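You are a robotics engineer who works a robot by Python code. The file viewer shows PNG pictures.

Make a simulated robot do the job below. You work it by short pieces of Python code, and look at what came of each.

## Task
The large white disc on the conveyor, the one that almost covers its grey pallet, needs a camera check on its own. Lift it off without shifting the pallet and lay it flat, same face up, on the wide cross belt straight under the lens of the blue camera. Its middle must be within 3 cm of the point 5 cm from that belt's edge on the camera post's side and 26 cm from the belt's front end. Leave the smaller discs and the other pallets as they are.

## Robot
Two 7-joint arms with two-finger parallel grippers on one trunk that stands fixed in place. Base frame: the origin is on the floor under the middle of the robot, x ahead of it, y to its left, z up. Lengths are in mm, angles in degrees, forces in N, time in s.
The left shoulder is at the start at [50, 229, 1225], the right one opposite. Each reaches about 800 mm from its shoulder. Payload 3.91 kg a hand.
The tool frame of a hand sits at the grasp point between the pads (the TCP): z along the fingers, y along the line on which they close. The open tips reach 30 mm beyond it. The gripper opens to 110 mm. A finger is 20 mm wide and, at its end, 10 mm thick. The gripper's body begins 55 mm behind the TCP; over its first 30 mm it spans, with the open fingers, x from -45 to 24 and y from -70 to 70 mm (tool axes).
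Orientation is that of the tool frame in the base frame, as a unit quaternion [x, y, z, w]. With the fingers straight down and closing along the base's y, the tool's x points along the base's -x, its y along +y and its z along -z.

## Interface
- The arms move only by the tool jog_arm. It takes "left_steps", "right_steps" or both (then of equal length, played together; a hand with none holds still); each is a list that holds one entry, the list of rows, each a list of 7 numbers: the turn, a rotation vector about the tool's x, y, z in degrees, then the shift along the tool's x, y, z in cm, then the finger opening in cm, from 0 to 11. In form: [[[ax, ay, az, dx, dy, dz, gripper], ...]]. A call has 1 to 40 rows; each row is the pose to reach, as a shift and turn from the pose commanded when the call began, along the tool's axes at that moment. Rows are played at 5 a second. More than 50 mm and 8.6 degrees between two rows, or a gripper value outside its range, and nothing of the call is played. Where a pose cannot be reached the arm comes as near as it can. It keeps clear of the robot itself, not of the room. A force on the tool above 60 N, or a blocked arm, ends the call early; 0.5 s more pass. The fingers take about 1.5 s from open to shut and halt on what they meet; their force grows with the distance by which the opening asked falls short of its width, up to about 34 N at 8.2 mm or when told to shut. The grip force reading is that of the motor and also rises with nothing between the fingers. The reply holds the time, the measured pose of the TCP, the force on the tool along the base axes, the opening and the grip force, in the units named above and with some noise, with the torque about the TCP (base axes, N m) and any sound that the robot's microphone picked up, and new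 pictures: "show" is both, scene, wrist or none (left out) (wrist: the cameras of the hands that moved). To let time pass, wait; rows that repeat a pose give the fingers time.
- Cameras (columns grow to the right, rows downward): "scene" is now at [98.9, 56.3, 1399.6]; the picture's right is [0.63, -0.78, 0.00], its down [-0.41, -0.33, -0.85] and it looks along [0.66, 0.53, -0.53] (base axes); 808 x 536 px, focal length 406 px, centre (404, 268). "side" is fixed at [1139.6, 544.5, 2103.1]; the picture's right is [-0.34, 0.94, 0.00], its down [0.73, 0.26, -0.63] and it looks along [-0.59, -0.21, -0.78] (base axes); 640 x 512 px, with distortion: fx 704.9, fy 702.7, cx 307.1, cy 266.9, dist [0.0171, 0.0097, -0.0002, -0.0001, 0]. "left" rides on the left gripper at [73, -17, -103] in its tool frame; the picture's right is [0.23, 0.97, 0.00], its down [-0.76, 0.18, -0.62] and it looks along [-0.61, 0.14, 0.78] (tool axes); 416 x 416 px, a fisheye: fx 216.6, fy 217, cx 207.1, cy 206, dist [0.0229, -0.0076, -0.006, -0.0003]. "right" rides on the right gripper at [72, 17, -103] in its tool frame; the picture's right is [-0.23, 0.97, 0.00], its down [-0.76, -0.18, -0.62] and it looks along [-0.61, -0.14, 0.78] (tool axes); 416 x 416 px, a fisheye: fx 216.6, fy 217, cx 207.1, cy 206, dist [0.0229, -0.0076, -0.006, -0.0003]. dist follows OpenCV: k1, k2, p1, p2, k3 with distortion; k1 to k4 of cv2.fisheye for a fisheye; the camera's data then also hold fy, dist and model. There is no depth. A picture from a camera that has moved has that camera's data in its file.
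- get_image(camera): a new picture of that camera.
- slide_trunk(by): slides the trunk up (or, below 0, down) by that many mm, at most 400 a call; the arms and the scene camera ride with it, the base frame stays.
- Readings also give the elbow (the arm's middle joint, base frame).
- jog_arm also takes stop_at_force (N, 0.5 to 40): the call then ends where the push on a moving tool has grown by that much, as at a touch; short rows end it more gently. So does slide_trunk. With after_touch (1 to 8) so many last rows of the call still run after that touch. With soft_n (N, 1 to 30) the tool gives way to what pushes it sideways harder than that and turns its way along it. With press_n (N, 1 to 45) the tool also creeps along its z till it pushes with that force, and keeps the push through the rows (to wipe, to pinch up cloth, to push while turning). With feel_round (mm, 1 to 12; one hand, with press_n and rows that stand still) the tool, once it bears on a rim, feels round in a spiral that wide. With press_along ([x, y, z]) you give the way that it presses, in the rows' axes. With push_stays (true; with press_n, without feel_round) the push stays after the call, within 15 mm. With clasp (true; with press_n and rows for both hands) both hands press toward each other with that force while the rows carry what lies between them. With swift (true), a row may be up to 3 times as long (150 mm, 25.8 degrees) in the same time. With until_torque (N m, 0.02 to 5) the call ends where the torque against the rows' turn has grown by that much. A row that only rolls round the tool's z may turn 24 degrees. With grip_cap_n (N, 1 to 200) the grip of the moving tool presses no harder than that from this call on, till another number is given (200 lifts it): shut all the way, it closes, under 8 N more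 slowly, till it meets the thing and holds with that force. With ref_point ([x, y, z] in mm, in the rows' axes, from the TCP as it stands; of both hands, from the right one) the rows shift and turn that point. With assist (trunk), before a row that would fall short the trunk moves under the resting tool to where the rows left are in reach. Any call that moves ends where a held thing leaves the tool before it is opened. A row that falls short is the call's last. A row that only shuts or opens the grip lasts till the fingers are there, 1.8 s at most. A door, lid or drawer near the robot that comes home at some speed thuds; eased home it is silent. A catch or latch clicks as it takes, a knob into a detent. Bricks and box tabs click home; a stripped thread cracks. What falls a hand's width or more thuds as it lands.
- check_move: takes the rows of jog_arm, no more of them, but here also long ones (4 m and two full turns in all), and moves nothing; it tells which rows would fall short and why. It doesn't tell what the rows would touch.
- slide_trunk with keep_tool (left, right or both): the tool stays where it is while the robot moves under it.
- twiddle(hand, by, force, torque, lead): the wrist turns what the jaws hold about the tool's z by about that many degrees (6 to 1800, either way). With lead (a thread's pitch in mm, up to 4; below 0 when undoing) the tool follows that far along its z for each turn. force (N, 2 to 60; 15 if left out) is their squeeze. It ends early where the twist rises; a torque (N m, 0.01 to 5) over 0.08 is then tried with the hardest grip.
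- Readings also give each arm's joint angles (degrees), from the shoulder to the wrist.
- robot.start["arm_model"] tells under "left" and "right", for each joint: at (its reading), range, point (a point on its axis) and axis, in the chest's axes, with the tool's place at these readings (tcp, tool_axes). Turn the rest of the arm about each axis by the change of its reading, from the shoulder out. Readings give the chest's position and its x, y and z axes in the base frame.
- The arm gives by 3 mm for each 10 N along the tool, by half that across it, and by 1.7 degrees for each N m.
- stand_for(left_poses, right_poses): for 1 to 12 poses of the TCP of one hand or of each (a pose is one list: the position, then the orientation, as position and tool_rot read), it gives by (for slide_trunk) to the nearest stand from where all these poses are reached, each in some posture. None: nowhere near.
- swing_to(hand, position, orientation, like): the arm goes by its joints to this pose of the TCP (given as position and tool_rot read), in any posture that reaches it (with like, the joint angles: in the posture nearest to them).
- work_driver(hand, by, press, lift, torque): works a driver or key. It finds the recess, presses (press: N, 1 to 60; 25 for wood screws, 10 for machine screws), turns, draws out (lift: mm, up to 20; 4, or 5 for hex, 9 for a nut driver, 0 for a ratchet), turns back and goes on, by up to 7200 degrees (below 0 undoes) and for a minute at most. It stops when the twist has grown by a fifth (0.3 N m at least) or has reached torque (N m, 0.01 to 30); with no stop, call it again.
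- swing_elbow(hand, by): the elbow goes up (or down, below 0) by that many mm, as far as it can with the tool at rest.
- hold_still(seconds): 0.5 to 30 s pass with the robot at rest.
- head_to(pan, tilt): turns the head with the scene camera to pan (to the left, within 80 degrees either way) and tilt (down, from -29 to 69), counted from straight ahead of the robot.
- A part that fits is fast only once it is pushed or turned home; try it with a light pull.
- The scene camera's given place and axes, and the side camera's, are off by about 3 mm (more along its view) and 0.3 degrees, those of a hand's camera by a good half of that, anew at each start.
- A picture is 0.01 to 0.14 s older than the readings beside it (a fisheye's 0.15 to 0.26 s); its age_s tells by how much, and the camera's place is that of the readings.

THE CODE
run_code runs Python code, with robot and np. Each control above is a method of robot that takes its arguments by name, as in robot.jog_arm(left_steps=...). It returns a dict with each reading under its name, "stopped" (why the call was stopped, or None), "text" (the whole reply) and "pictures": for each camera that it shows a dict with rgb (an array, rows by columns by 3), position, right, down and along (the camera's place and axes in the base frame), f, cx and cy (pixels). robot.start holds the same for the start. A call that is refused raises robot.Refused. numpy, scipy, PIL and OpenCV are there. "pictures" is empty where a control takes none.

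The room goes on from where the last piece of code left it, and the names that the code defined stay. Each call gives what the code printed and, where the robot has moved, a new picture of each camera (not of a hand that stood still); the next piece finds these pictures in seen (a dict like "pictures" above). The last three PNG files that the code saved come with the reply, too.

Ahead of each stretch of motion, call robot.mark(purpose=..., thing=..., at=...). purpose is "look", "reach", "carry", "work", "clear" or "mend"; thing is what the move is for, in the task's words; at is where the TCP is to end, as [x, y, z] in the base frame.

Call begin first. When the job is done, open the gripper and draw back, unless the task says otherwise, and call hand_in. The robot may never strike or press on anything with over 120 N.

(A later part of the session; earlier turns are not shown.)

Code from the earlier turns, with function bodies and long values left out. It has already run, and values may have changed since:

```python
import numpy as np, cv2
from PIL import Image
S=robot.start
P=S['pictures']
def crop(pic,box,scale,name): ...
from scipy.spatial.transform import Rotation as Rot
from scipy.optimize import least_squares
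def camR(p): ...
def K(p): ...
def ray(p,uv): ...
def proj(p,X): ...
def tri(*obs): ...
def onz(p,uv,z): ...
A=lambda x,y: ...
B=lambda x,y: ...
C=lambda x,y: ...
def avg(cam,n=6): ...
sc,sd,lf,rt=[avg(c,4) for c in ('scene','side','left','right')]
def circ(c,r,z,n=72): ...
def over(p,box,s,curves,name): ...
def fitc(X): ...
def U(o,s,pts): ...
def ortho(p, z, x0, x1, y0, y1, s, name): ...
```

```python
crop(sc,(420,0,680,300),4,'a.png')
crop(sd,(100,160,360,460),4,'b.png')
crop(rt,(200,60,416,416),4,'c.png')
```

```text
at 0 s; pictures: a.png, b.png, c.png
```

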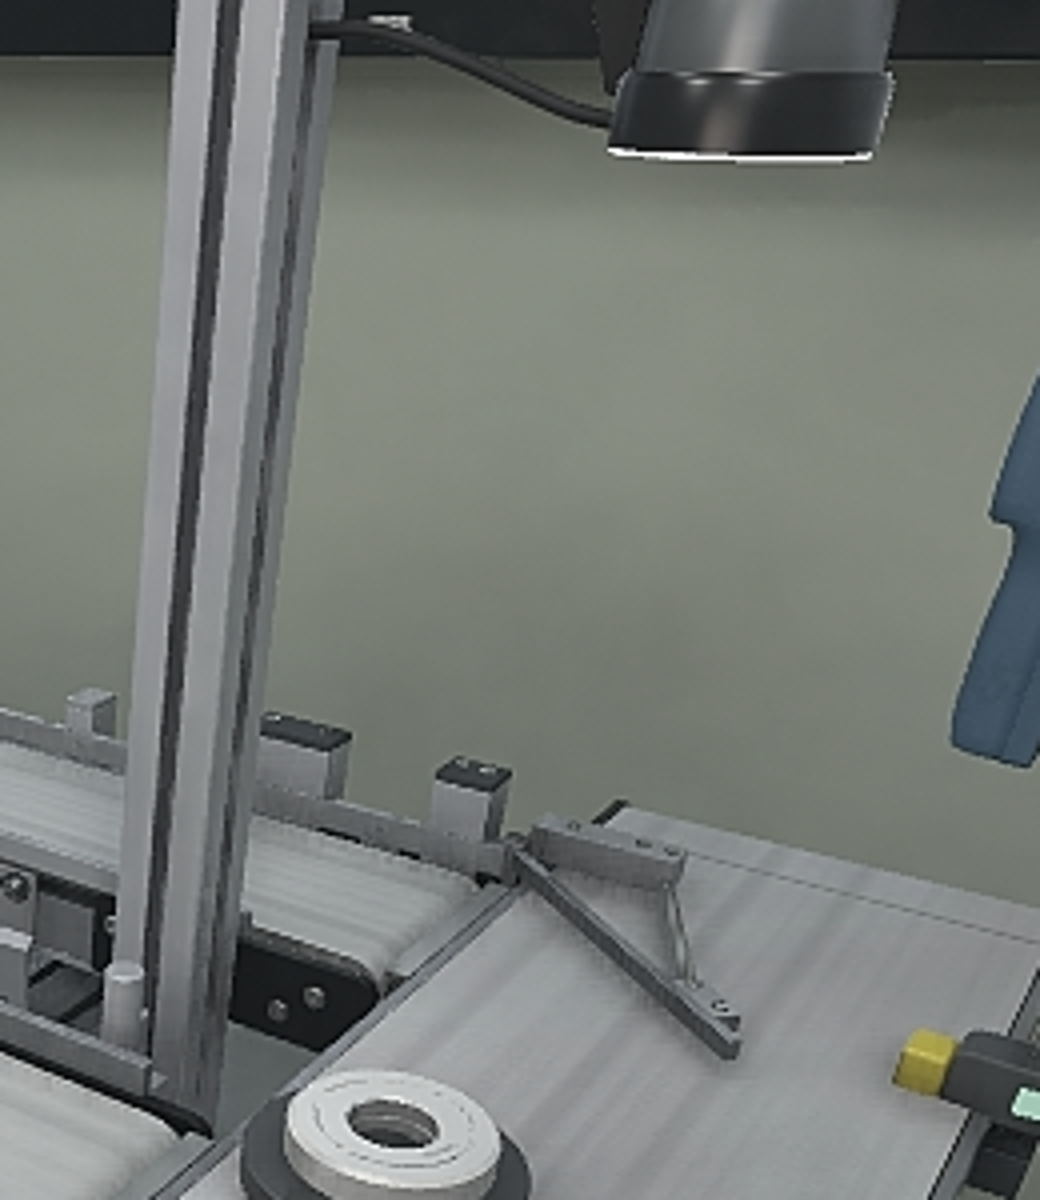

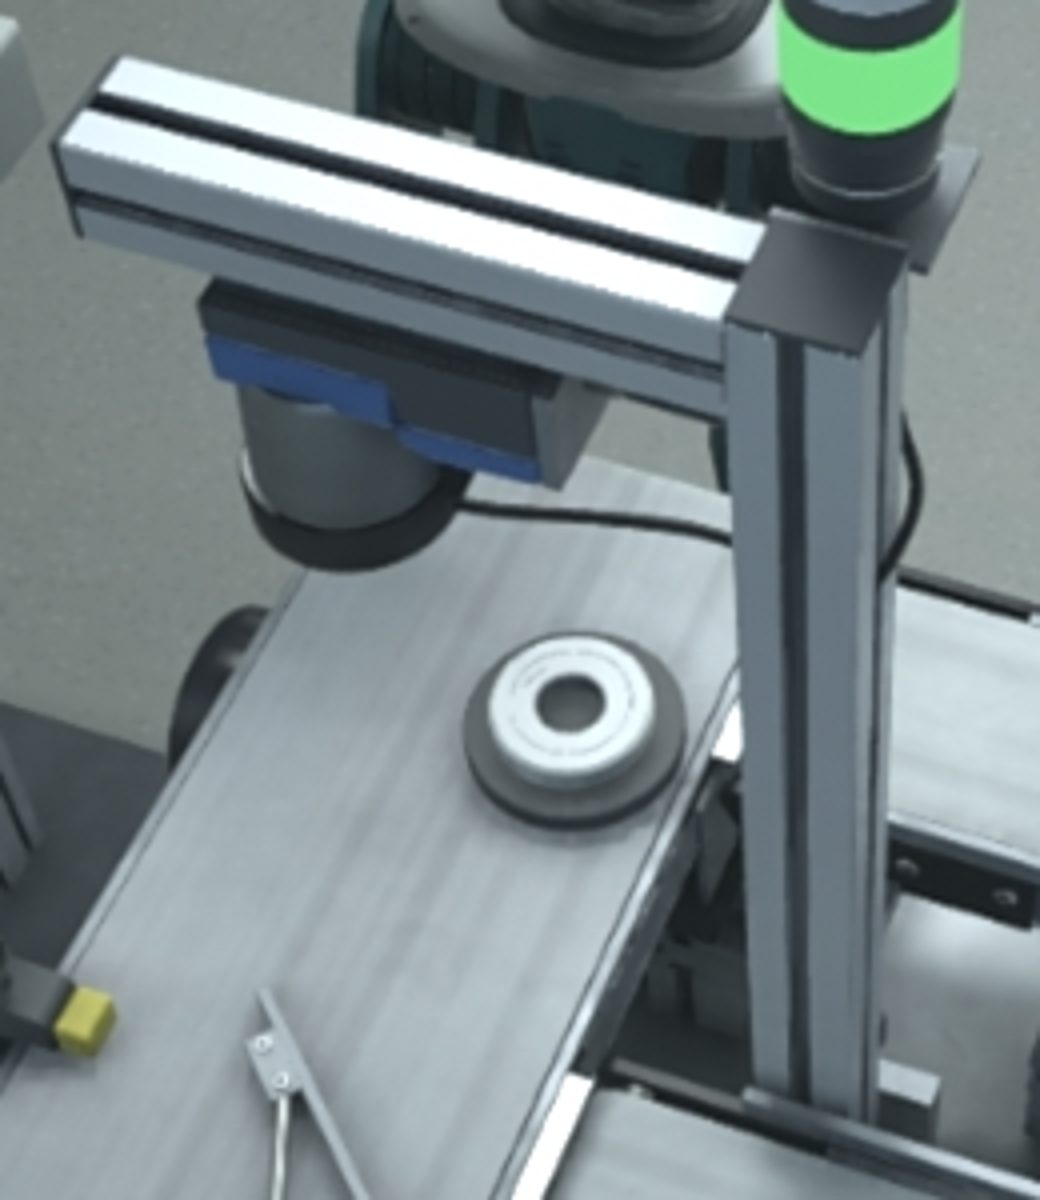

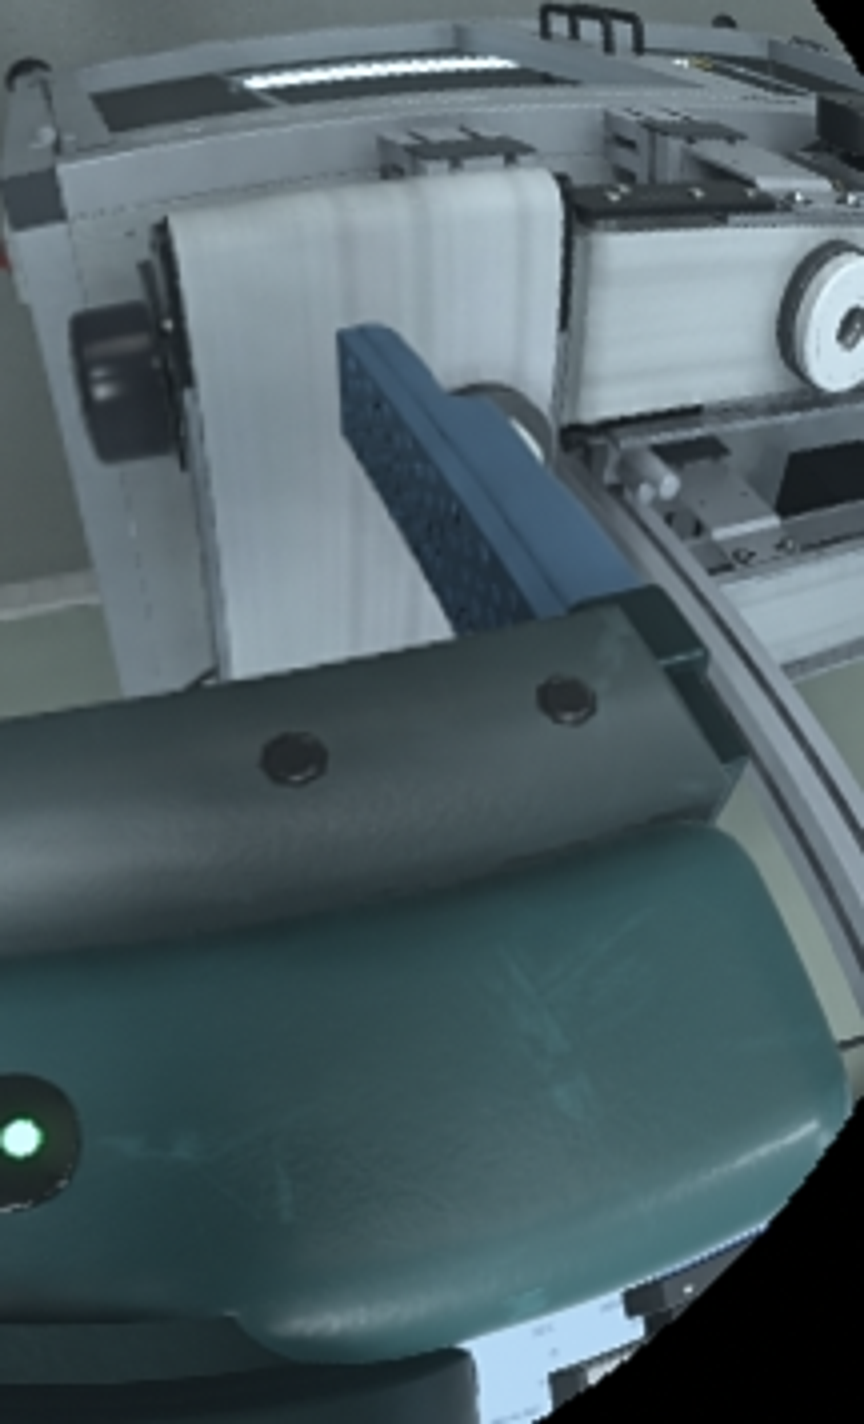

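```python
a=lambda *p:U((420,0),4,p); b=lambda *p:U((100,160),4,p)
def az(p,uv):
    d=ray(p,uv); return np.degrees(np.arctan2(d[1],d[0])), np.degrees(np.arcsin(d[2]))
def inter(p,a1,q,a2):
    d1=np.array([np.cos(np.radians(a1)),np.sin(np.radians(a1))]);d2=np.array([np.cos(np.radians(a2)),np.sin(np.radians(a2))])
    t=np.linalg.solve(np.c_[d1,-d2],q['position'][:2]-p['position'][:2]); return p['position'][:2]+t[0]*d1,t
l1,l2=az(sc,a(608,151)),az(sc,a(873,155)); print(l1,l2)
m1,m2=az(sd,b(240,480)),az(sd,b(468,480)); print(m1,m2)
c,t=inter(sc,(l1[0]+l2[0])/2,sd,az(sd,b(354,470))[0]); print('lens',c,t,'r',t[0]*np.sin(np.radians(l1[0]-l2[0])/2),'z',1399.6+t[0]*np.tan(np.radians(l1[1])))
print('post scene',[az(sc,a(*q)) for q in [(176,10),(120,850),(343,10),(243,850),(283,10)]])
print('post side',[az(sd,b(*q)) for q in [(725,330),(752,1080),(862,355),(907,260),(770,210),(815,280)]])
c,t=inter(sc,(az(sc,a(176,10))[0]+az(sc,a(343,10))[0])/2,sd,az(sd,b(815,280))[0]); print('post',c,t)
zt=2103.1+t[1]*np.tan(np.radians(az(sd,b(815,280))[1])); print(zt, onz(sd,b((725,320),(858,352),(906,245),(771,209)),zt))
print('lens rim side',fitc(onz(sd,b((246,505),(280,553),(345,573),(410,556),(455,515)),1414)))
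# cable: epipolar match
cs=[a(*q) for q in [(600,120),(520,88),(440,48),(380,32),(320,28)]]
cb=np.array([b(*q) for q in [(460,507),(530,512),(600,517),(680,528),(730,540)]])
cbi=np.c_[np.linspace(cb[0,0]-10,cb[-1,0]+30,200),np.interp(np.linspace(cb[0,0]-10,cb[-1,0]+30,200),cb[:,0],cb[:,1])]
for u in cs:
    r=[tri((sc,u),(sd,v)) for v in cbi]; e=[np.linalg.norm(x[1]) for x in r]; print(r[int(np.argmin(e))])
print('pin',tri((sc,a(123,970)),(rt,U((200,60),4,(668,487))),(lf,C(505,597))),tri((sc,a(123,970)),(rt,U((200,60),4,(668,487))),(lf,C(452,590))))
crop(sd,(280,0,540,230),5,'a.png')
crop(sd,(0,0,260,200),5,'b.png')
crop(sc,(90,0,360,200),5,'c.png')
```

```text
(np.float64(19.23503524347761), np.float64(-2.226792408658327)) (np.float64(12.350155737364645), np.float64(-2.2104963063431344))
(np.float64(-141.58149941279788), np.float64(-50.40606951460186)) (np.float64(-148.55258967356104), np.float64(-51.3371410893228))
lens [673.02037337 218.67955672] [596.64170451 569.08304249] r 35.825808700103046 z 1376.3999218678655
post scene [(np.float64(31.985873266284038), np.float64(1.244627467702269)), (np.float64(32.03915385624283), np.float64(-23.95855116423907)), (np.float64(27.192670750650056), np.float64(1.2274765775948877)), (np.float64(27.45648333748809), np.float64(-23.682968864402163)), (np.float64(28.89915167875939), np.float64(1.2345740797171332))]
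post side [(np.float64(-157.06982017983484), np.float64(-48.82628177302491)), (np.float64(-156.80462474387846), np.float64(-63.876239994302544)), (np.float64(-161.30636775710735), np.float64(-49.37627481343453)), (np.float64(-162.61607858793587), np.float64(-47.42501840567978)), (np.float64(-158.54503640373758), np.float64(-46.42071755486268)), (np.float64(-159.85441552431573), np.float64(-47.85359265463986))]
post [628.39658542 356.96480224] [608.90554052 544.5166494 ]
1501.4518392159289 [[ 651.43771876  338.12477144 1501.45183922]
 [ 650.04658219  377.65632112 1501.45183922]
 [ 606.57793519  377.17773377 1501.45183922]
 [ 606.2673004   335.22170018 1501.45183922]]
lens rim side (array([682.4, 224.9,  33.9]), np.float64(0.4))
(array([ 657.8,  255.3, 1384.5]), [array([ 0.1, -0. ]), array([0.1, 0. ])])
(array([ 657.2,  281.2, 1392.4]), [array([ 0.1, -0. ]), array([0.1, 0. ])])
(array([ 659. ,  309.7, 1402.8]), [array([-0.1,  0. ]), array([-0.1,  0. ])])
(array([ 659.3,  330.4, 1407.1]), [array([0.1, 0. ]), array([ 0.1, -0. ])])
(array([ 656.2,  349.9, 1408.3]), [array([0.1, 0. ]), array([ 0.1, -0. ])])
pin (array([ 583.1,  355.8, 1088.1]), [array([-1.1,  4.1]), array([1.4, 0.8]), array([-1.2,  1.5])]) (array([ 561.4,  336.2, 1109.4]), [array([2.7, 1.1]), array([ 1.4, -0.7]), array([0.3, 0.3])])
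at 0 s; pictures: a.png, b.png, c.png
```

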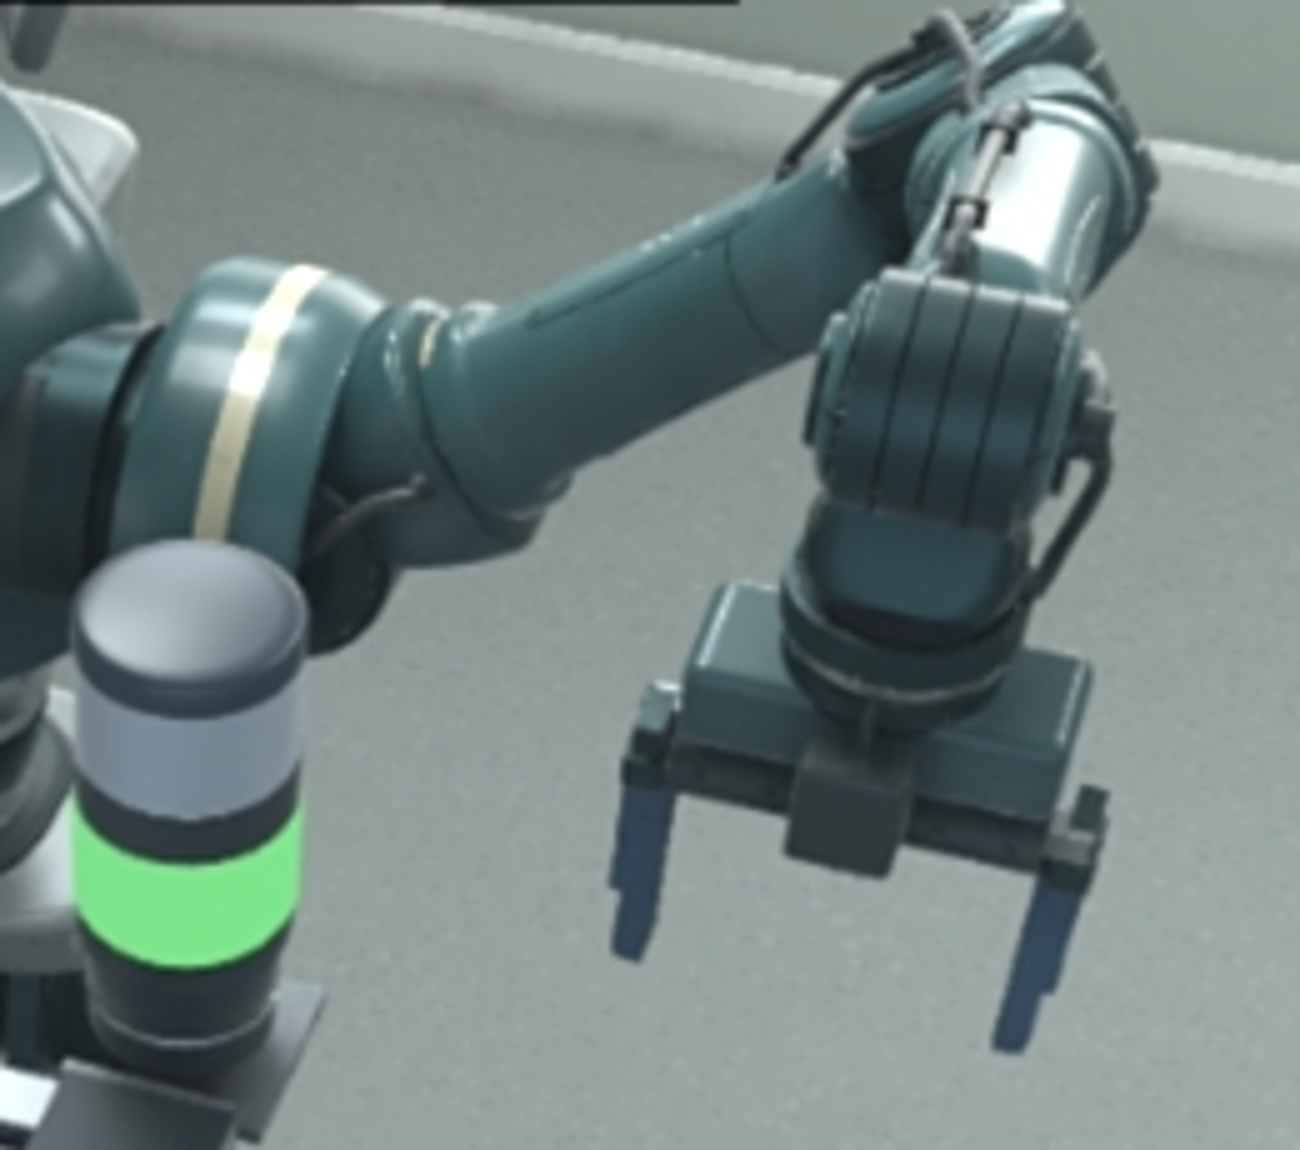

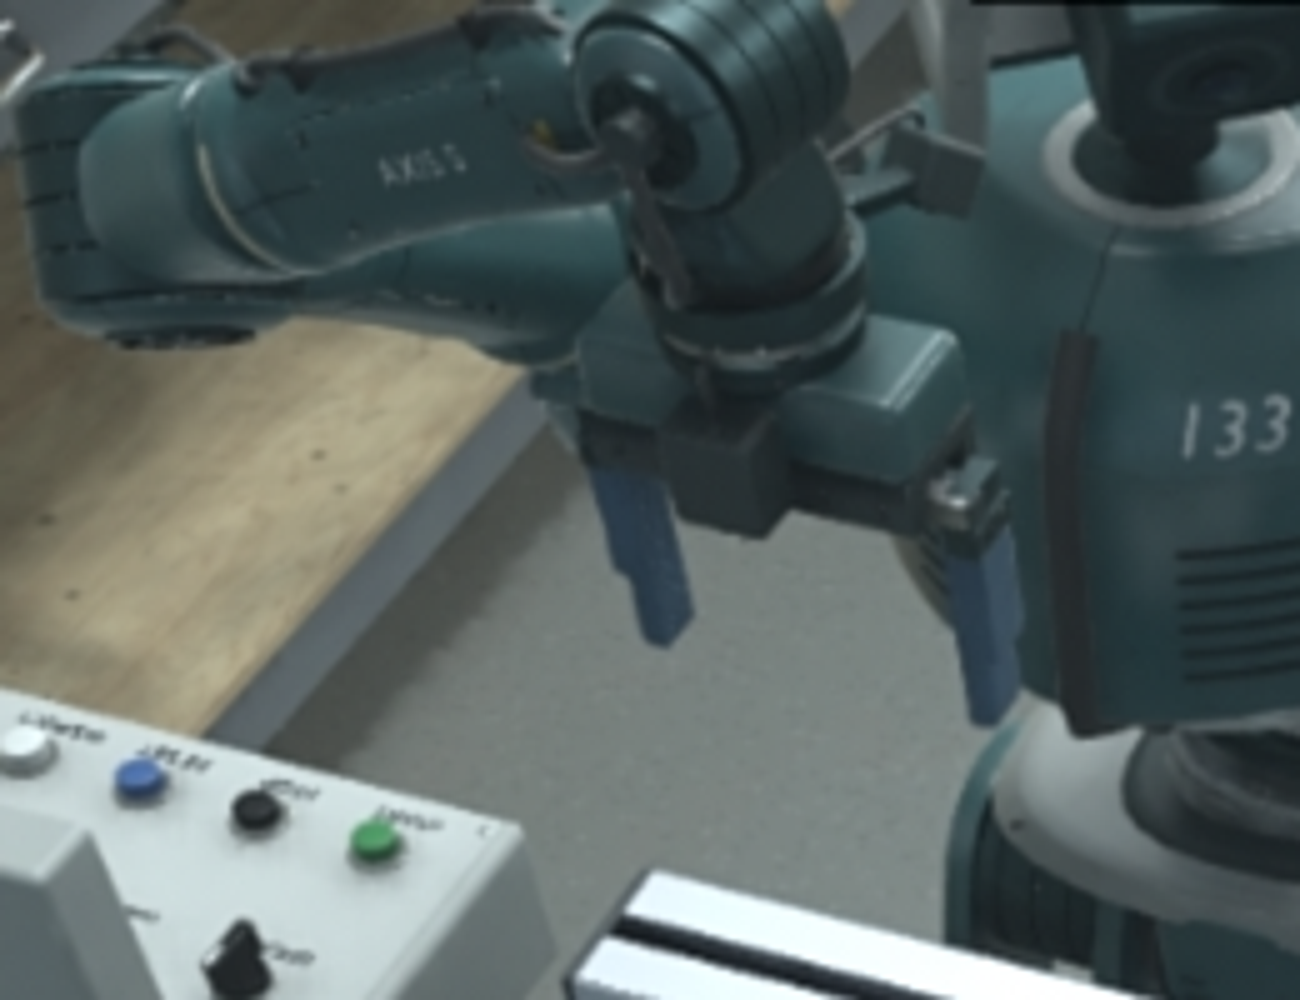

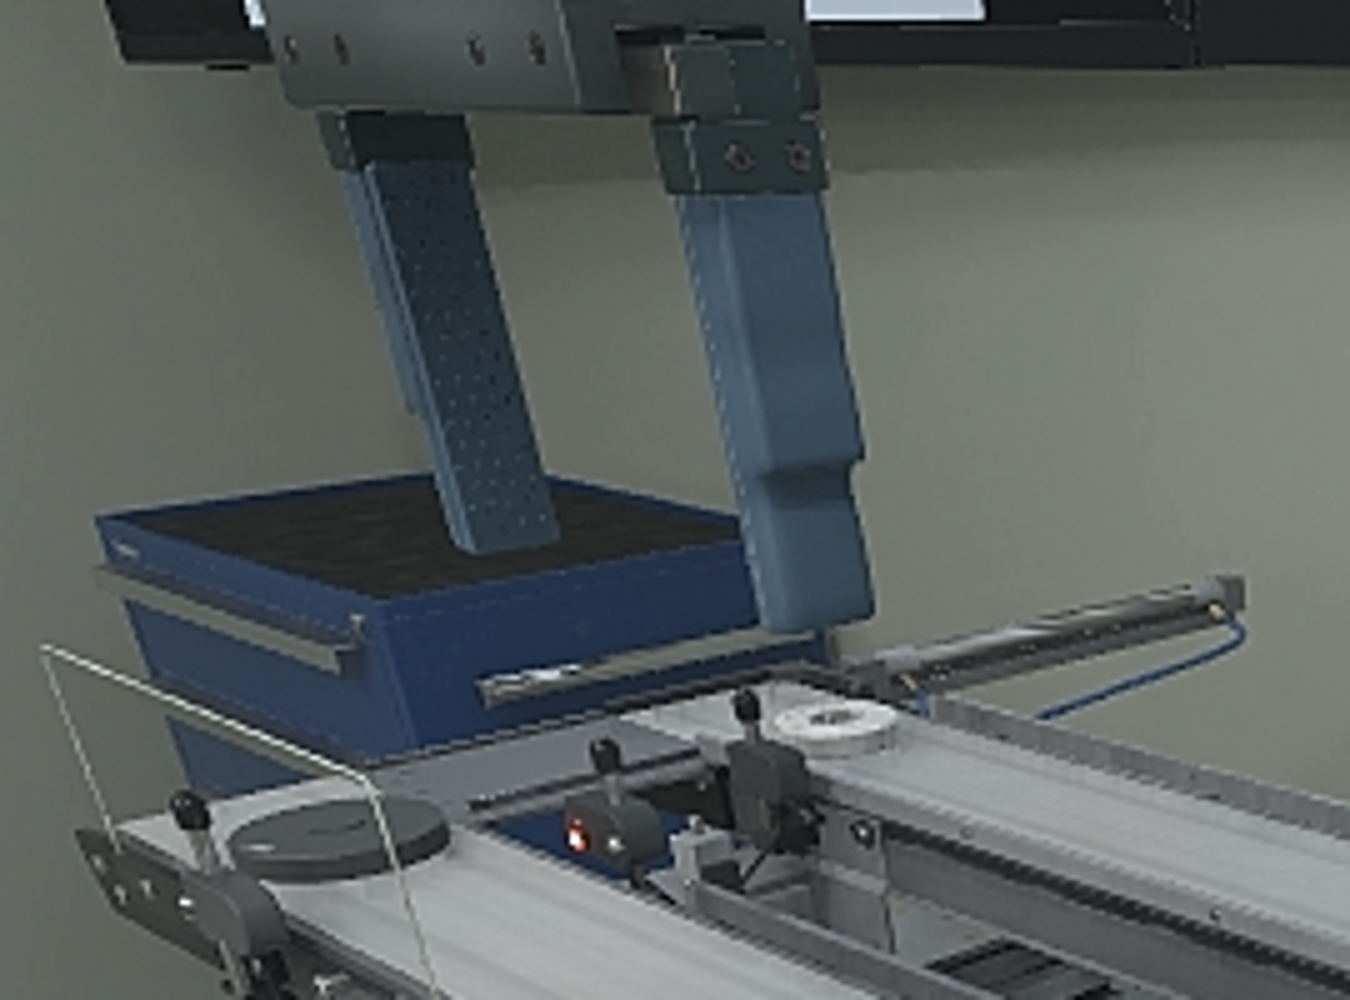

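```python
from scipy.spatial.transform import Slerp
cmdP=np.array([326.1,486.2,1338.4]); cmdR=Rot.from_quat([0,1,0,0])
def tiltR(th): return Rot.from_euler('y',-th,degrees=True)*Rot.from_quat([0,1,0,0])
RG=tiltR(20); print(RG.as_matrix().round(3))
ZG=RG.apply([0,0,1]); XG=RG.apply([1,0,0])
def rows(poses):
    return [[ [*map(float,(cmdR.inv()*R).as_rotvec(degrees=True)),*map(float,cmdR.inv().apply(np.array(p)-cmdP)/10),float(g)] for p,R,g in poses]]
def ease(n): 
    t=np.arange(1,n+1)/n; return t*t*(3-2*t)
def line(p,R,g,n,g0=None):
    sl=Slerp([0,1],Rot.concatenate([cmdR,R])); g0=g if g0 is None else g0
    return [(cmdP+(np.array(p)-cmdP)*s,sl(s),g0+(g-g0)*s) for s in ease(n)]
def go(poses,**k):
    global cmdP,cmdR
    r=robot.jog_arm(left_steps=rows(poses),**k)
    if r['stopped'] is None: cmdP,cmdR=np.array(poses[-1][0],float),poses[-1][1]
    else: cmdP,cmdR=np.array(r['left_position'],float),Rot.from_quat(r['left_tool_rot'])
    print(r['text']); return r
tcp=lambda tip:np.array(tip,float)-30*ZG
pl=[(tcp(t),RG,11) for t in [(478,482,1130),(478,482,1091),(478,482,1140),(520,300,1140),(600,222,1128),(653,214,1115),(653,214,1080)]]
print(robot.check_move(left_steps=rows(pl))['text'])
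```

```text
[[-0.94   0.     0.342]
 [ 0.     1.     0.   ]
 [-0.342  0.    -0.94 ]]
left hand would fall short: row 6, 7 (row 6: joint 1, 2 at its end (1 is at the shoulder); short by 30.0 mm and 0.0 degrees; another posture of the arm reaches the last pose; with assist the robot looks for a place from which the rows are in reach)
at 0 s; pictures: scene, side
```

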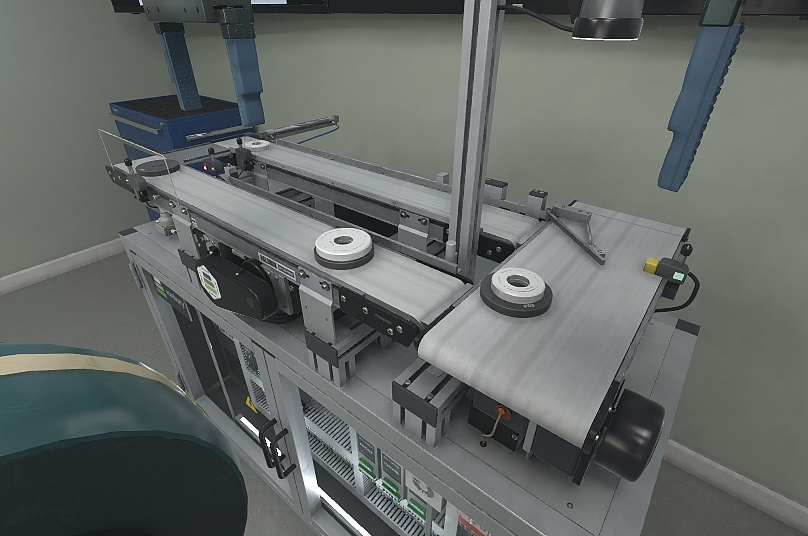

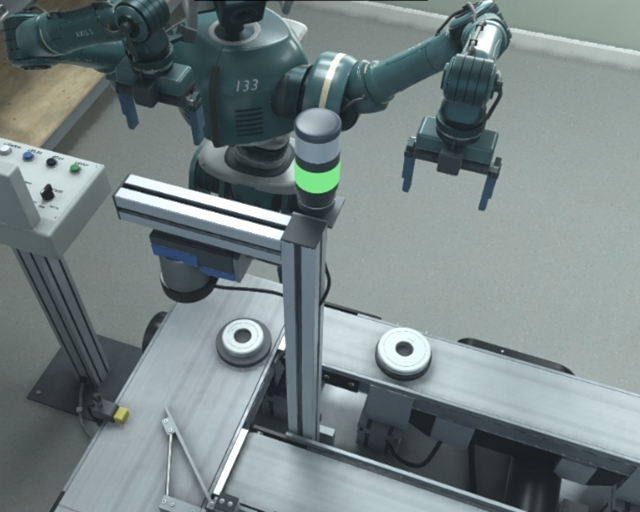

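```python
M=S['arm_model']['left']; q0=np.array(M['at']); lim=np.array(M['range']); chest=np.array(S['chest position'])
def fk(q,ch=None):
    ch=chest if ch is None else ch
    R=np.eye(3);t=np.zeros(3);pts=[]
    for i in range(7):
        p=np.array(M['point'][i]);ax=np.array(M['axis'][i]);ax=ax/np.linalg.norm(ax)
        pts.append(R@p+t+ch)
        Ri=Rot.from_rotvec(ax*np.radians(q[i]-q0[i])).as_matrix()
        t=t+R@(p-Ri@p);R=R@Ri
    return R@np.array(M['tcp'])+t+ch,Rot.from_matrix(R@np.array(M['tool_axes']).T),np.array(pts)
def ik(p,R,qi,ez=None,w=0.002):
    def f(q):
        a,b,pts=fk(q); r=[*(a-p),*(b*R.inv()).as_rotvec(degrees=True)*3,*(w*(q-qi))]
        if ez is not None: r.append(.1*(pts[3,2]-ez))
        return r
    r=least_squares(f,np.clip(qi,lim[:,0]+.1,lim[:,1]-.1),bounds=(lim[:,0],lim[:,1])); return r.x,np.linalg.norm(r.fun[:6])
np.set_printoptions(suppress=True,linewidth=150)
hov=tcp((465,482,1160))
sols={}
for ez in (1180,1220,1260,1300):
  for qi in ([90,70,90,85,90,-80,0],[90,70,-90,85,90,-80,0]):
    q,e=ik(hov,RG,np.array(qi,float),ez)
    if e<.5: print(ez,q.round(),round(e,2),fk(q)[2][3].round()); sols.setdefault(ez,q)
for ez,q in sols.items():
    print(ez)
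    for s in np.linspace(0,1,9):
        p,R,pts=fk(q0+(q-q0)*s); print('  ',(p+30*R.apply([0,0,1])).round(),R.apply([0,0,1]).round(2),pts[3].round())
    qq=q
    for p,R,g in pl:
        qq,e=ik(p,R,qq); print('   >',qq.round(),round(e,2),fk(qq)[2][3].round())
```

```text
1180 [  58.   70.  -20.   94.   74. -110.   11.] 0.0 [ 157.  518. 1180.]
1180 [  58.   70.  -20.   94.   74. -110.   11.] 0.0 [ 157.  518. 1180.]
1220 [  77.   78.  -48.   94.   84. -100.   13.] 0.0 [ 132.  529. 1220.]
1220 [  77.   78.  -48.   94.   84. -100.   13.] 0.0 [ 132.  529. 1220.]
1260 [ 122.   80. -101.   94.   92.  -91.   13.] 0.0 [ 113.  532. 1260.]
1260 [ 122.   80. -101.   94.   92.  -91.   13.] 0.0 [ 113.  532. 1260.]
1300 [ 156.   76. -142.   94.  100.  -82.   12.] 0.0 [ 100.  527. 1300.]
1300 [ 156.   76. -142.   94.  100.  -82.   12.] 0.0 [ 100.  527. 1300.]
1180
   [ 326.  486. 1309.] [ 0.  0. -1.] [  44.  466. 1427.]
   [ 316.  519. 1284.] [ 0.04 -0.02 -1.  ] [  30.  491. 1392.]
   [ 313.  543. 1255.] [ 0.07 -0.03 -1.  ] [  24.  511. 1355.]
   [ 320.  556. 1225.] [ 0.11 -0.04 -0.99] [  27.  526. 1316.]
   [ 336.  559. 1196.] [ 0.14 -0.05 -0.99] [  39.  536. 1278.]
   [ 360.  553. 1173.] [ 0.18 -0.05 -0.98] [  60.  540. 1244.]
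   [ 392.  537. 1158.] [ 0.22 -0.04 -0.97] [  87.  538. 1215.]
   [ 427.  513. 1153.] [ 0.27 -0.02 -0.96] [ 120.  531. 1194.]
   [ 465.  482. 1160.] [ 0.34 -0.   -0.94] [ 157.  518. 1180.]
   > [  54.   69.  -21.   93.   73. -105.   11.] 0.0 [ 154.  517. 1171.]
   > [ 45.  72. -20.  95.  74. -97.  11.] 0.0 [ 136.  522. 1166.]
   > [  56.   69.  -22.   93.   73. -106.   10.] 0.0 [ 159.  516. 1174.]
   > [  68.   46.  -34.  101.   64. -115.   35.] 0.0 [ 264.  444. 1154.]
   > [  75.   29.  -44.   82.   54. -109.   34.] 0.0 [ 322.  369. 1168.]
   > [  79.   22.  -47.   65.   51. -102.   27.] 0.0 [ 339.  335. 1184.]
   > [ 75.  23. -47.  67.  50. -99.  28.] 0.0 [ 334.  340. 1164.]
1220
   [ 326.  486. 1309.] [ 0.  0. -1.] [  44.  466. 1427.]
   [ 311.  524. 1285.] [ 0.05 -0.02 -1.  ] [  22.  488. 1395.]
   [ 304.  551. 1254.] [ 0.1  -0.05 -0.99] [  10.  507. 1359.]
   [ 309.  565. 1220.] [ 0.13 -0.07 -0.99] [   9.  522. 1322.]
   [ 326.  567. 1189.] [ 0.16 -0.09 -0.98] [  18.  533. 1287.]
   [ 352.  558. 1165.] [ 0.2  -0.09 -0.98] [  38.  539. 1258.]
   [ 387.  540. 1151.] [ 0.23 -0.08 -0.97] [  64.  540. 1235.]
   [ 425.  514. 1149.] [ 0.28 -0.05 -0.96] [  97.  537. 1223.]
   [ 465.  482. 1160.] [ 0.34 -0.   -0.94] [ 132.  529. 1220.]
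   > [ 74.  77. -50.  93.  83. -95.  13.] 0.0 [ 132.  529. 1214.]
   > [ 69.  80. -52.  95.  83. -88.  13.] 0.0 [ 119.  532. 1211.]
   > [ 76.  77. -50.  93.  83. -97.  13.] 0.0 [ 136.  528. 1216.]
   > [  81.   54.  -55.  101.   76. -103.   40.] 0.0 [ 243.  473. 1206.]
   > [  85.   35.  -61.   82.   68. -100.   39.] 0.0 [ 312.  396. 1212.]
   > [ 87.  27. -64.  65.  65. -94.  32.] 0.0 [ 334.  356. 1218.]
   > [ 83.  28. -64.  67.  64. -91.  33.] 0.0 [ 330.  361. 1200.]
1260
   [ 326.  486. 1309.] [ 0.  0. -1.] [  44.  466. 1427.]
   [ 297.  538. 1281.] [ 0.08 -0.05 -1.  ] [   5.  489. 1391.]
   [ 282.  569. 1239.] [ 0.14 -0.11 -0.98] [ -16.  508. 1347.]
   [ 288.  579. 1193.] [ 0.18 -0.17 -0.97] [ -18.  523. 1303.]
   [ 313.  573. 1154.] [ 0.21 -0.2  -0.96] [  -4.  533. 1266.]
   [ 349.  553. 1129.] [ 0.23 -0.22 -0.95] [  22.  539. 1241.]
   [ 391.  527. 1122.] [ 0.25 -0.19 -0.95] [  54.  540. 1231.]
   [ 431.  502. 1133.] [ 0.29 -0.11 -0.95] [  87.  538. 1238.]
   [ 465.  482. 1160.] [ 0.34  0.   -0.94] [ 113.  532. 1260.]
   > [ 118.   80. -103.   93.   91.  -86.   13.] 0.0 [ 117.  531. 1257.]
   > [ 115.   81. -105.   95.   90.  -80.   14.] 0.0 [ 111.  534. 1248.]
   > [ 119.   79. -102.   93.   92.  -87.   13.] 0.0 [ 119.  531. 1259.]
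   > [ 116.   59. -102.  101.   92.  -83.   42.] 0.0 [ 212.  484. 1300.]
   > [ 110.   39. -101.   82.   92.  -79.   43.] 0.0 [ 290.  408. 1309.]
   > [ 106.   30. -101.   65.   93.  -77.   35.] 0.0 [ 319.  366. 1299.]
   > [ 103.   30. -102.   67.   91.  -73.   37.] 0.0 [ 321.  370. 1284.]
1300
   [ 326.  486. 1309.] [ 0.  0. -1.] [  44.  466. 1427.]
   [ 288.  546. 1272.] [ 0.1  -0.09 -0.99] [  -5.  491. 1383.]
   [ 275.  575. 1215.] [ 0.18 -0.19 -0.97] [ -28.  512. 1329.]
   [ 291.  574. 1157.] [ 0.22 -0.29 -0.93] [ -24.  527. 1277.]
   [ 330.  550. 1115.] [ 0.24 -0.35 -0.91] [   1.  536. 1240.]
   [ 376.  516. 1097.] [ 0.24 -0.35 -0.91] [  37.  540. 1224.]
   [ 419.  485. 1101.] [ 0.25 -0.29 -0.92] [  73.  540. 1232.]
   [ 450.  472. 1124.] [ 0.28 -0.17 -0.94] [  97.  535. 1260.]
   [ 465.  482. 1160.] [ 0.34  0.   -0.94] [ 100.  527. 1300.]
   > [ 152.   75. -144.   93.  100.  -77.   12.] 0.0 [ 108.  526. 1299.]
   > [ 149.   77. -146.   95.   97.  -72.   13.] 0.0 [ 106.  529. 1286.]
   > [ 152.   74. -143.   93.  100.  -78.   12.] 0.0 [ 108.  525. 1303.]
   > [ 141.   51. -136.  101.  106.  -67.   39.] 0.0 [ 192.  460. 1377.]
   > [ 127.   32. -130.   82.  111.  -63.   40.] 0.0 [ 273.  380. 1380.]
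   > [ 119.   24. -128.   65.  114.  -64.   32.] 0.0 [ 308.  343. 1355.]
   > [ 117.   25. -129.   67.  112.  -60.   34.] 0.0 [ 313.  346. 1342.]
at 0 s; pictures: none, as the robot has not moved
```

```python
hov=tcp((472,482,1150))
ql,e=ik(hov,RG,np.array([77,78,-48,94,84,-100,13.]),1218); print(ql.round(),e)
robot.mark(purpose="reach",thing="large white disc",at=[float(x) for x in tcp((478,482,1091))])
r=robot.swing_to(hand='left',position=hov.tolist(),orientation=RG.as_quat().tolist(),like=ql.tolist())
print(r['text']); cmdP,cmdR=hov.copy(),RG
```

```text
[ 76.  77. -49.  93.  83. -98.  13.] 2.9257229706146604e-06
time: 2.7
left_position: [462.2, 482.0, 1177.7]
left_tool_rot: [0.001, 0.985, -0.001, 0.173]
left_contact_force: [-0.5, 0.2, -0.6]
left_moment: [0.03, 0.01, -0.03]
left_finger_gap: 109.8
left_grasp_force: 0.1
left_joint angles: [73.1, 76.4, -45.0, 92.8, 82.3, -99.3, 12.5]
left_elbow: [136.4, 526.4, 1211.7]
right_position: [351.9, 14.3, 1352.9]
right_tool_rot: [-0.001, 1.0, 0.0, 0.0]
right_contact_force: [-1.3, 0.9, 0.2]
right_moment: [0.0, -0.01, -0.01]
right_finger_gap: 109.9
right_grasp_force: 0.0
right_joint angles: [125.3, 7.3, -74.0, 77.2, 122.8, -114.6, 82.4]
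right_elbow: [297.2, -250.2, 1409.5]
trunk travel left (down, up): [-445.0, 58.0]
chest position: [0.0, 0.8, 1225.2]
chest axes: [[1.0, 0.0, -0.0002], [0.0, 1.0, 0.0], [0.0002, 0.0, 1.0]]
head pan, tilt: [39.0, 31.9]
at 3 s; pictures: scene, left, side
```

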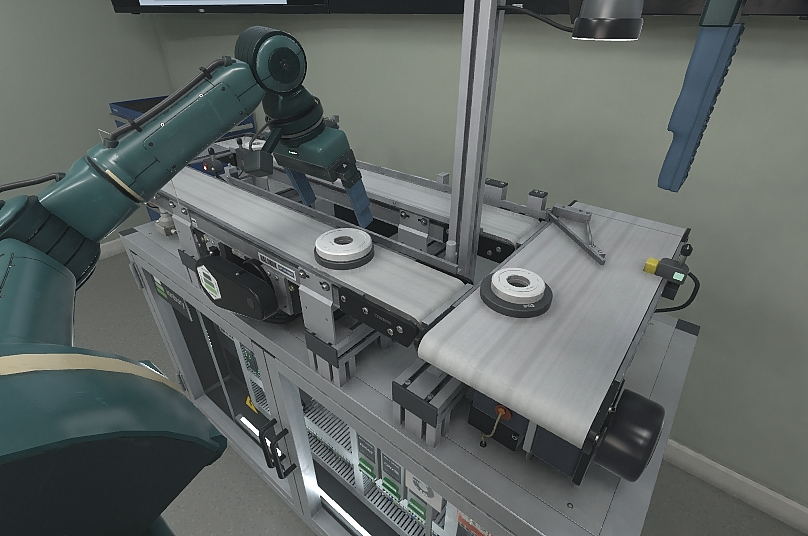

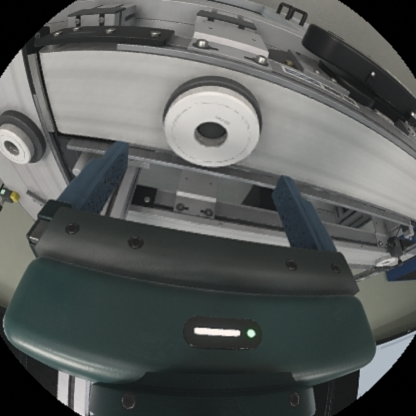

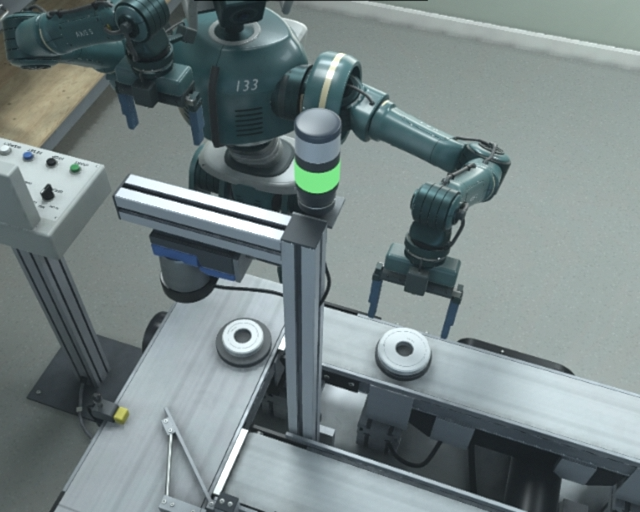

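```python
sc2,sd2,lf2=[avg(c,4) for c in ('scene','side','left')]
rh=r
print({k:v for k,v in lf2.items() if k!='rgb'})
def fingers(r,gap=None):
    p=np.array(r['left_position']);R=Rot.from_quat(r['left_tool_rot']);g=(gap or r['left_finger_gap'])/2
    return [p+R.apply([[10,s*g,-30],[10,s*g,30],[-10,s*g,30],[-10,s*g,-30]]) for s in (1,-1)]
cv=[circ((480.5,482.5),43.5,1098),circ((480.5,482.5),48,1074)]
crop(lf2,(155,65,275,180),9,'a.png')
over(sc2,(280,170,400,280),9,cv+fingers(r),'b.png')
over(sd2,(355,280,475,390),9,cv+fingers(r),'c.png')
```

```text
scene None
side None
left None
{'position': array([ 358.8,  466.7, 1249.5]), 'right': array([-0.2134,  0.9738, -0.0783]), 'down': array([0.5036, 0.1783, 0.8454]), 'along': array([ 0.8371,  0.141 , -0.5285]), 'f': 216.6, 'cx': 207.1, 'cy': 206.0, 'fy': 217.0, 'dist': array([ 0.0229, -0.0076, -0.006 , -0.0003]), 'model': 'fisheye', 'age_s': 0.161}
at 3 s; pictures: a.png, b.png, c.png
```

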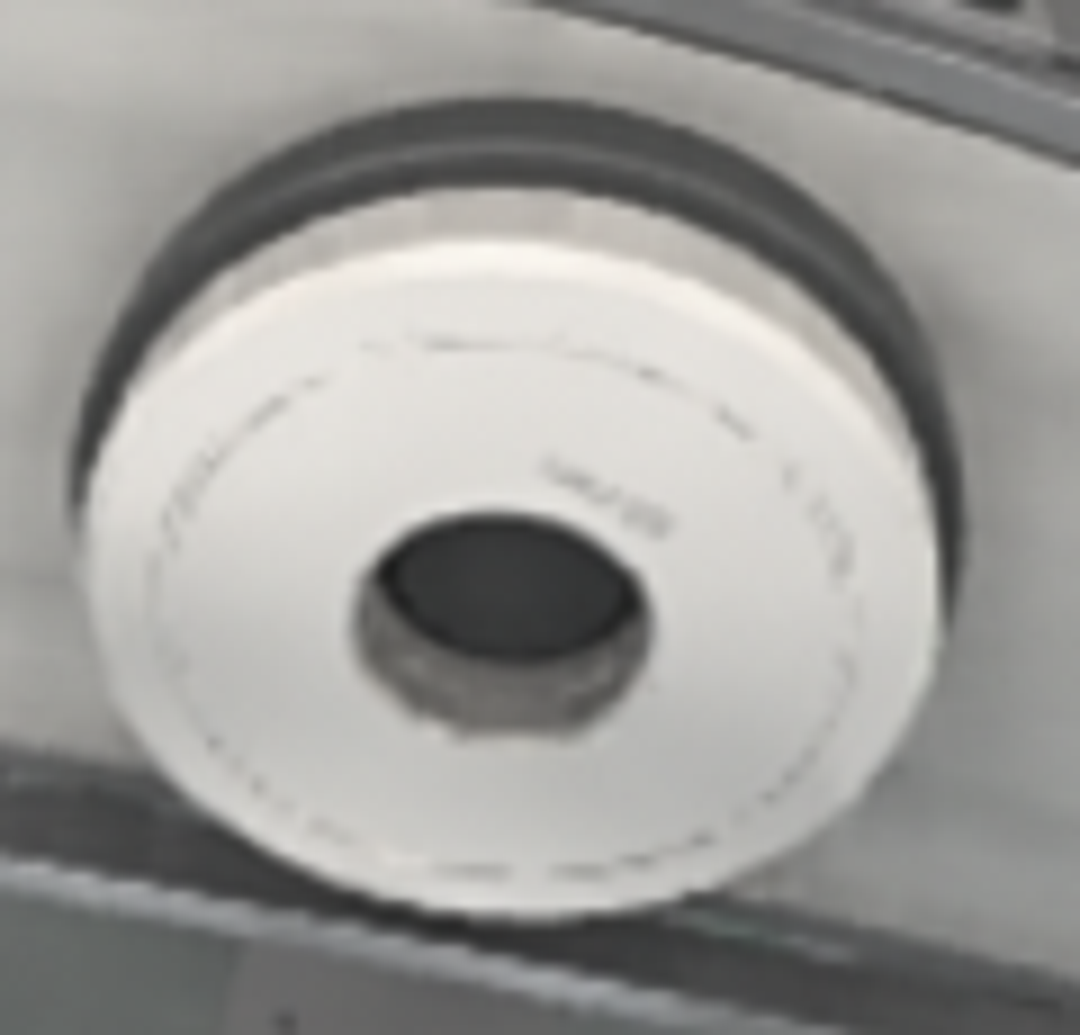

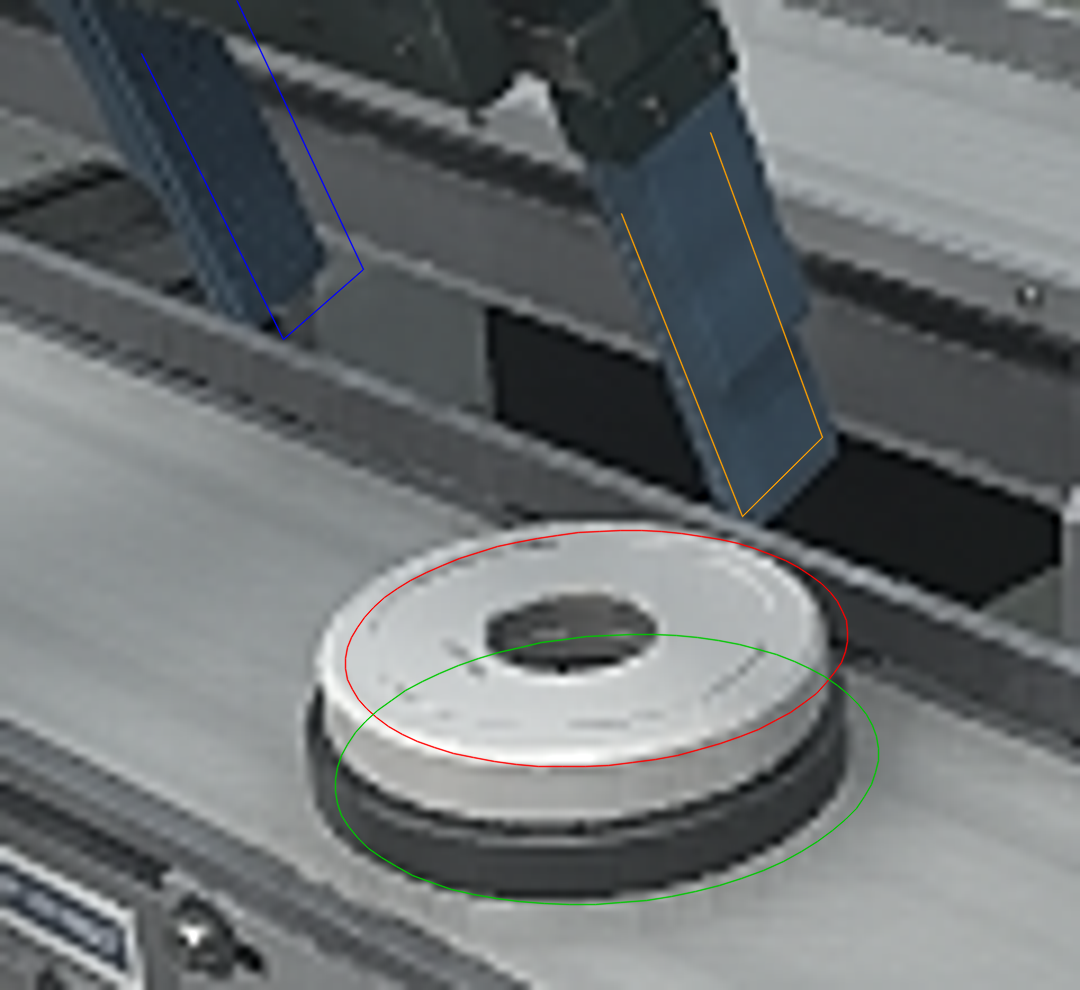

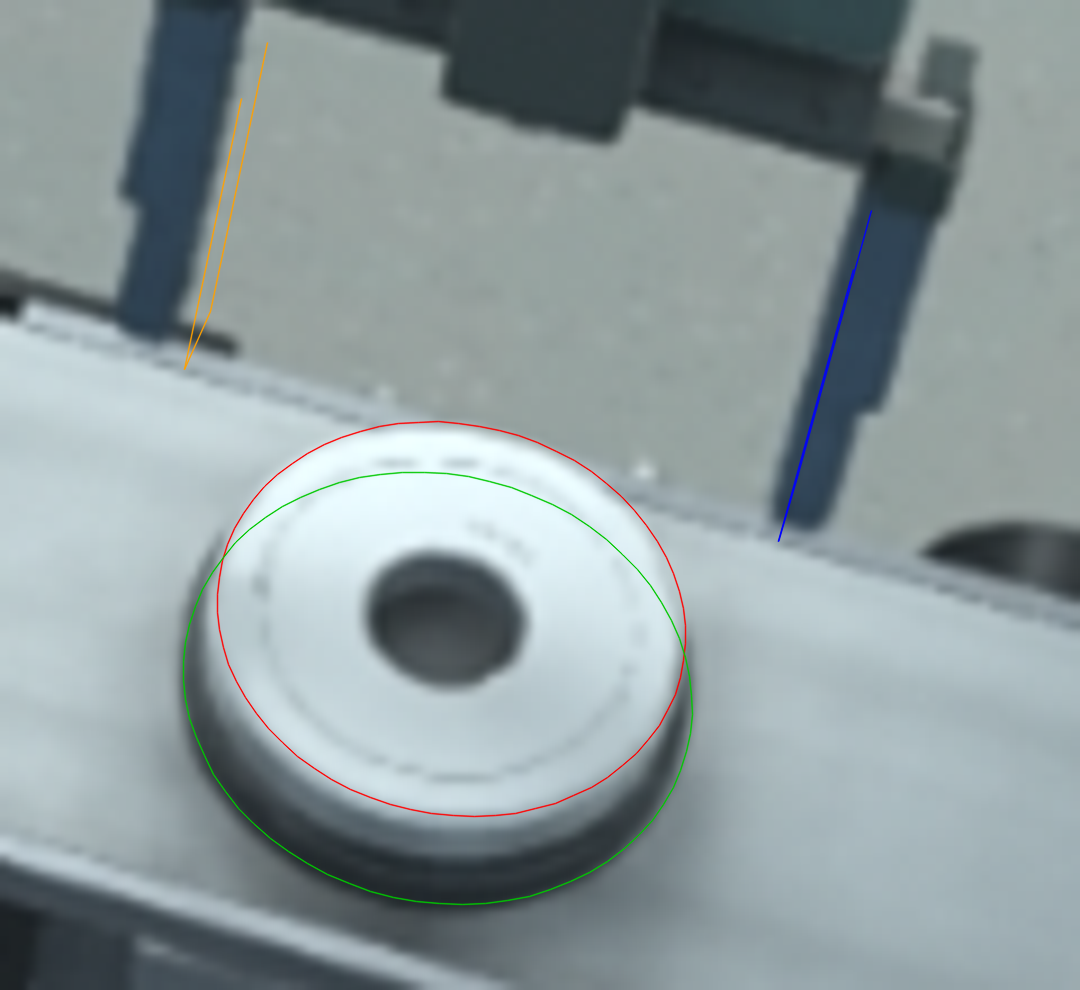

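```python
over(lf2,(90,125,150,195),14,fingers(rh),'a.png')
over(lf2,(255,160,315,230),14,fingers(rh),'b.png')
over(sc,(150,50,280,140),9,fingers(S),'c.png')
```

```text
at 3 s; pictures: a.png, b.png, c.png
```

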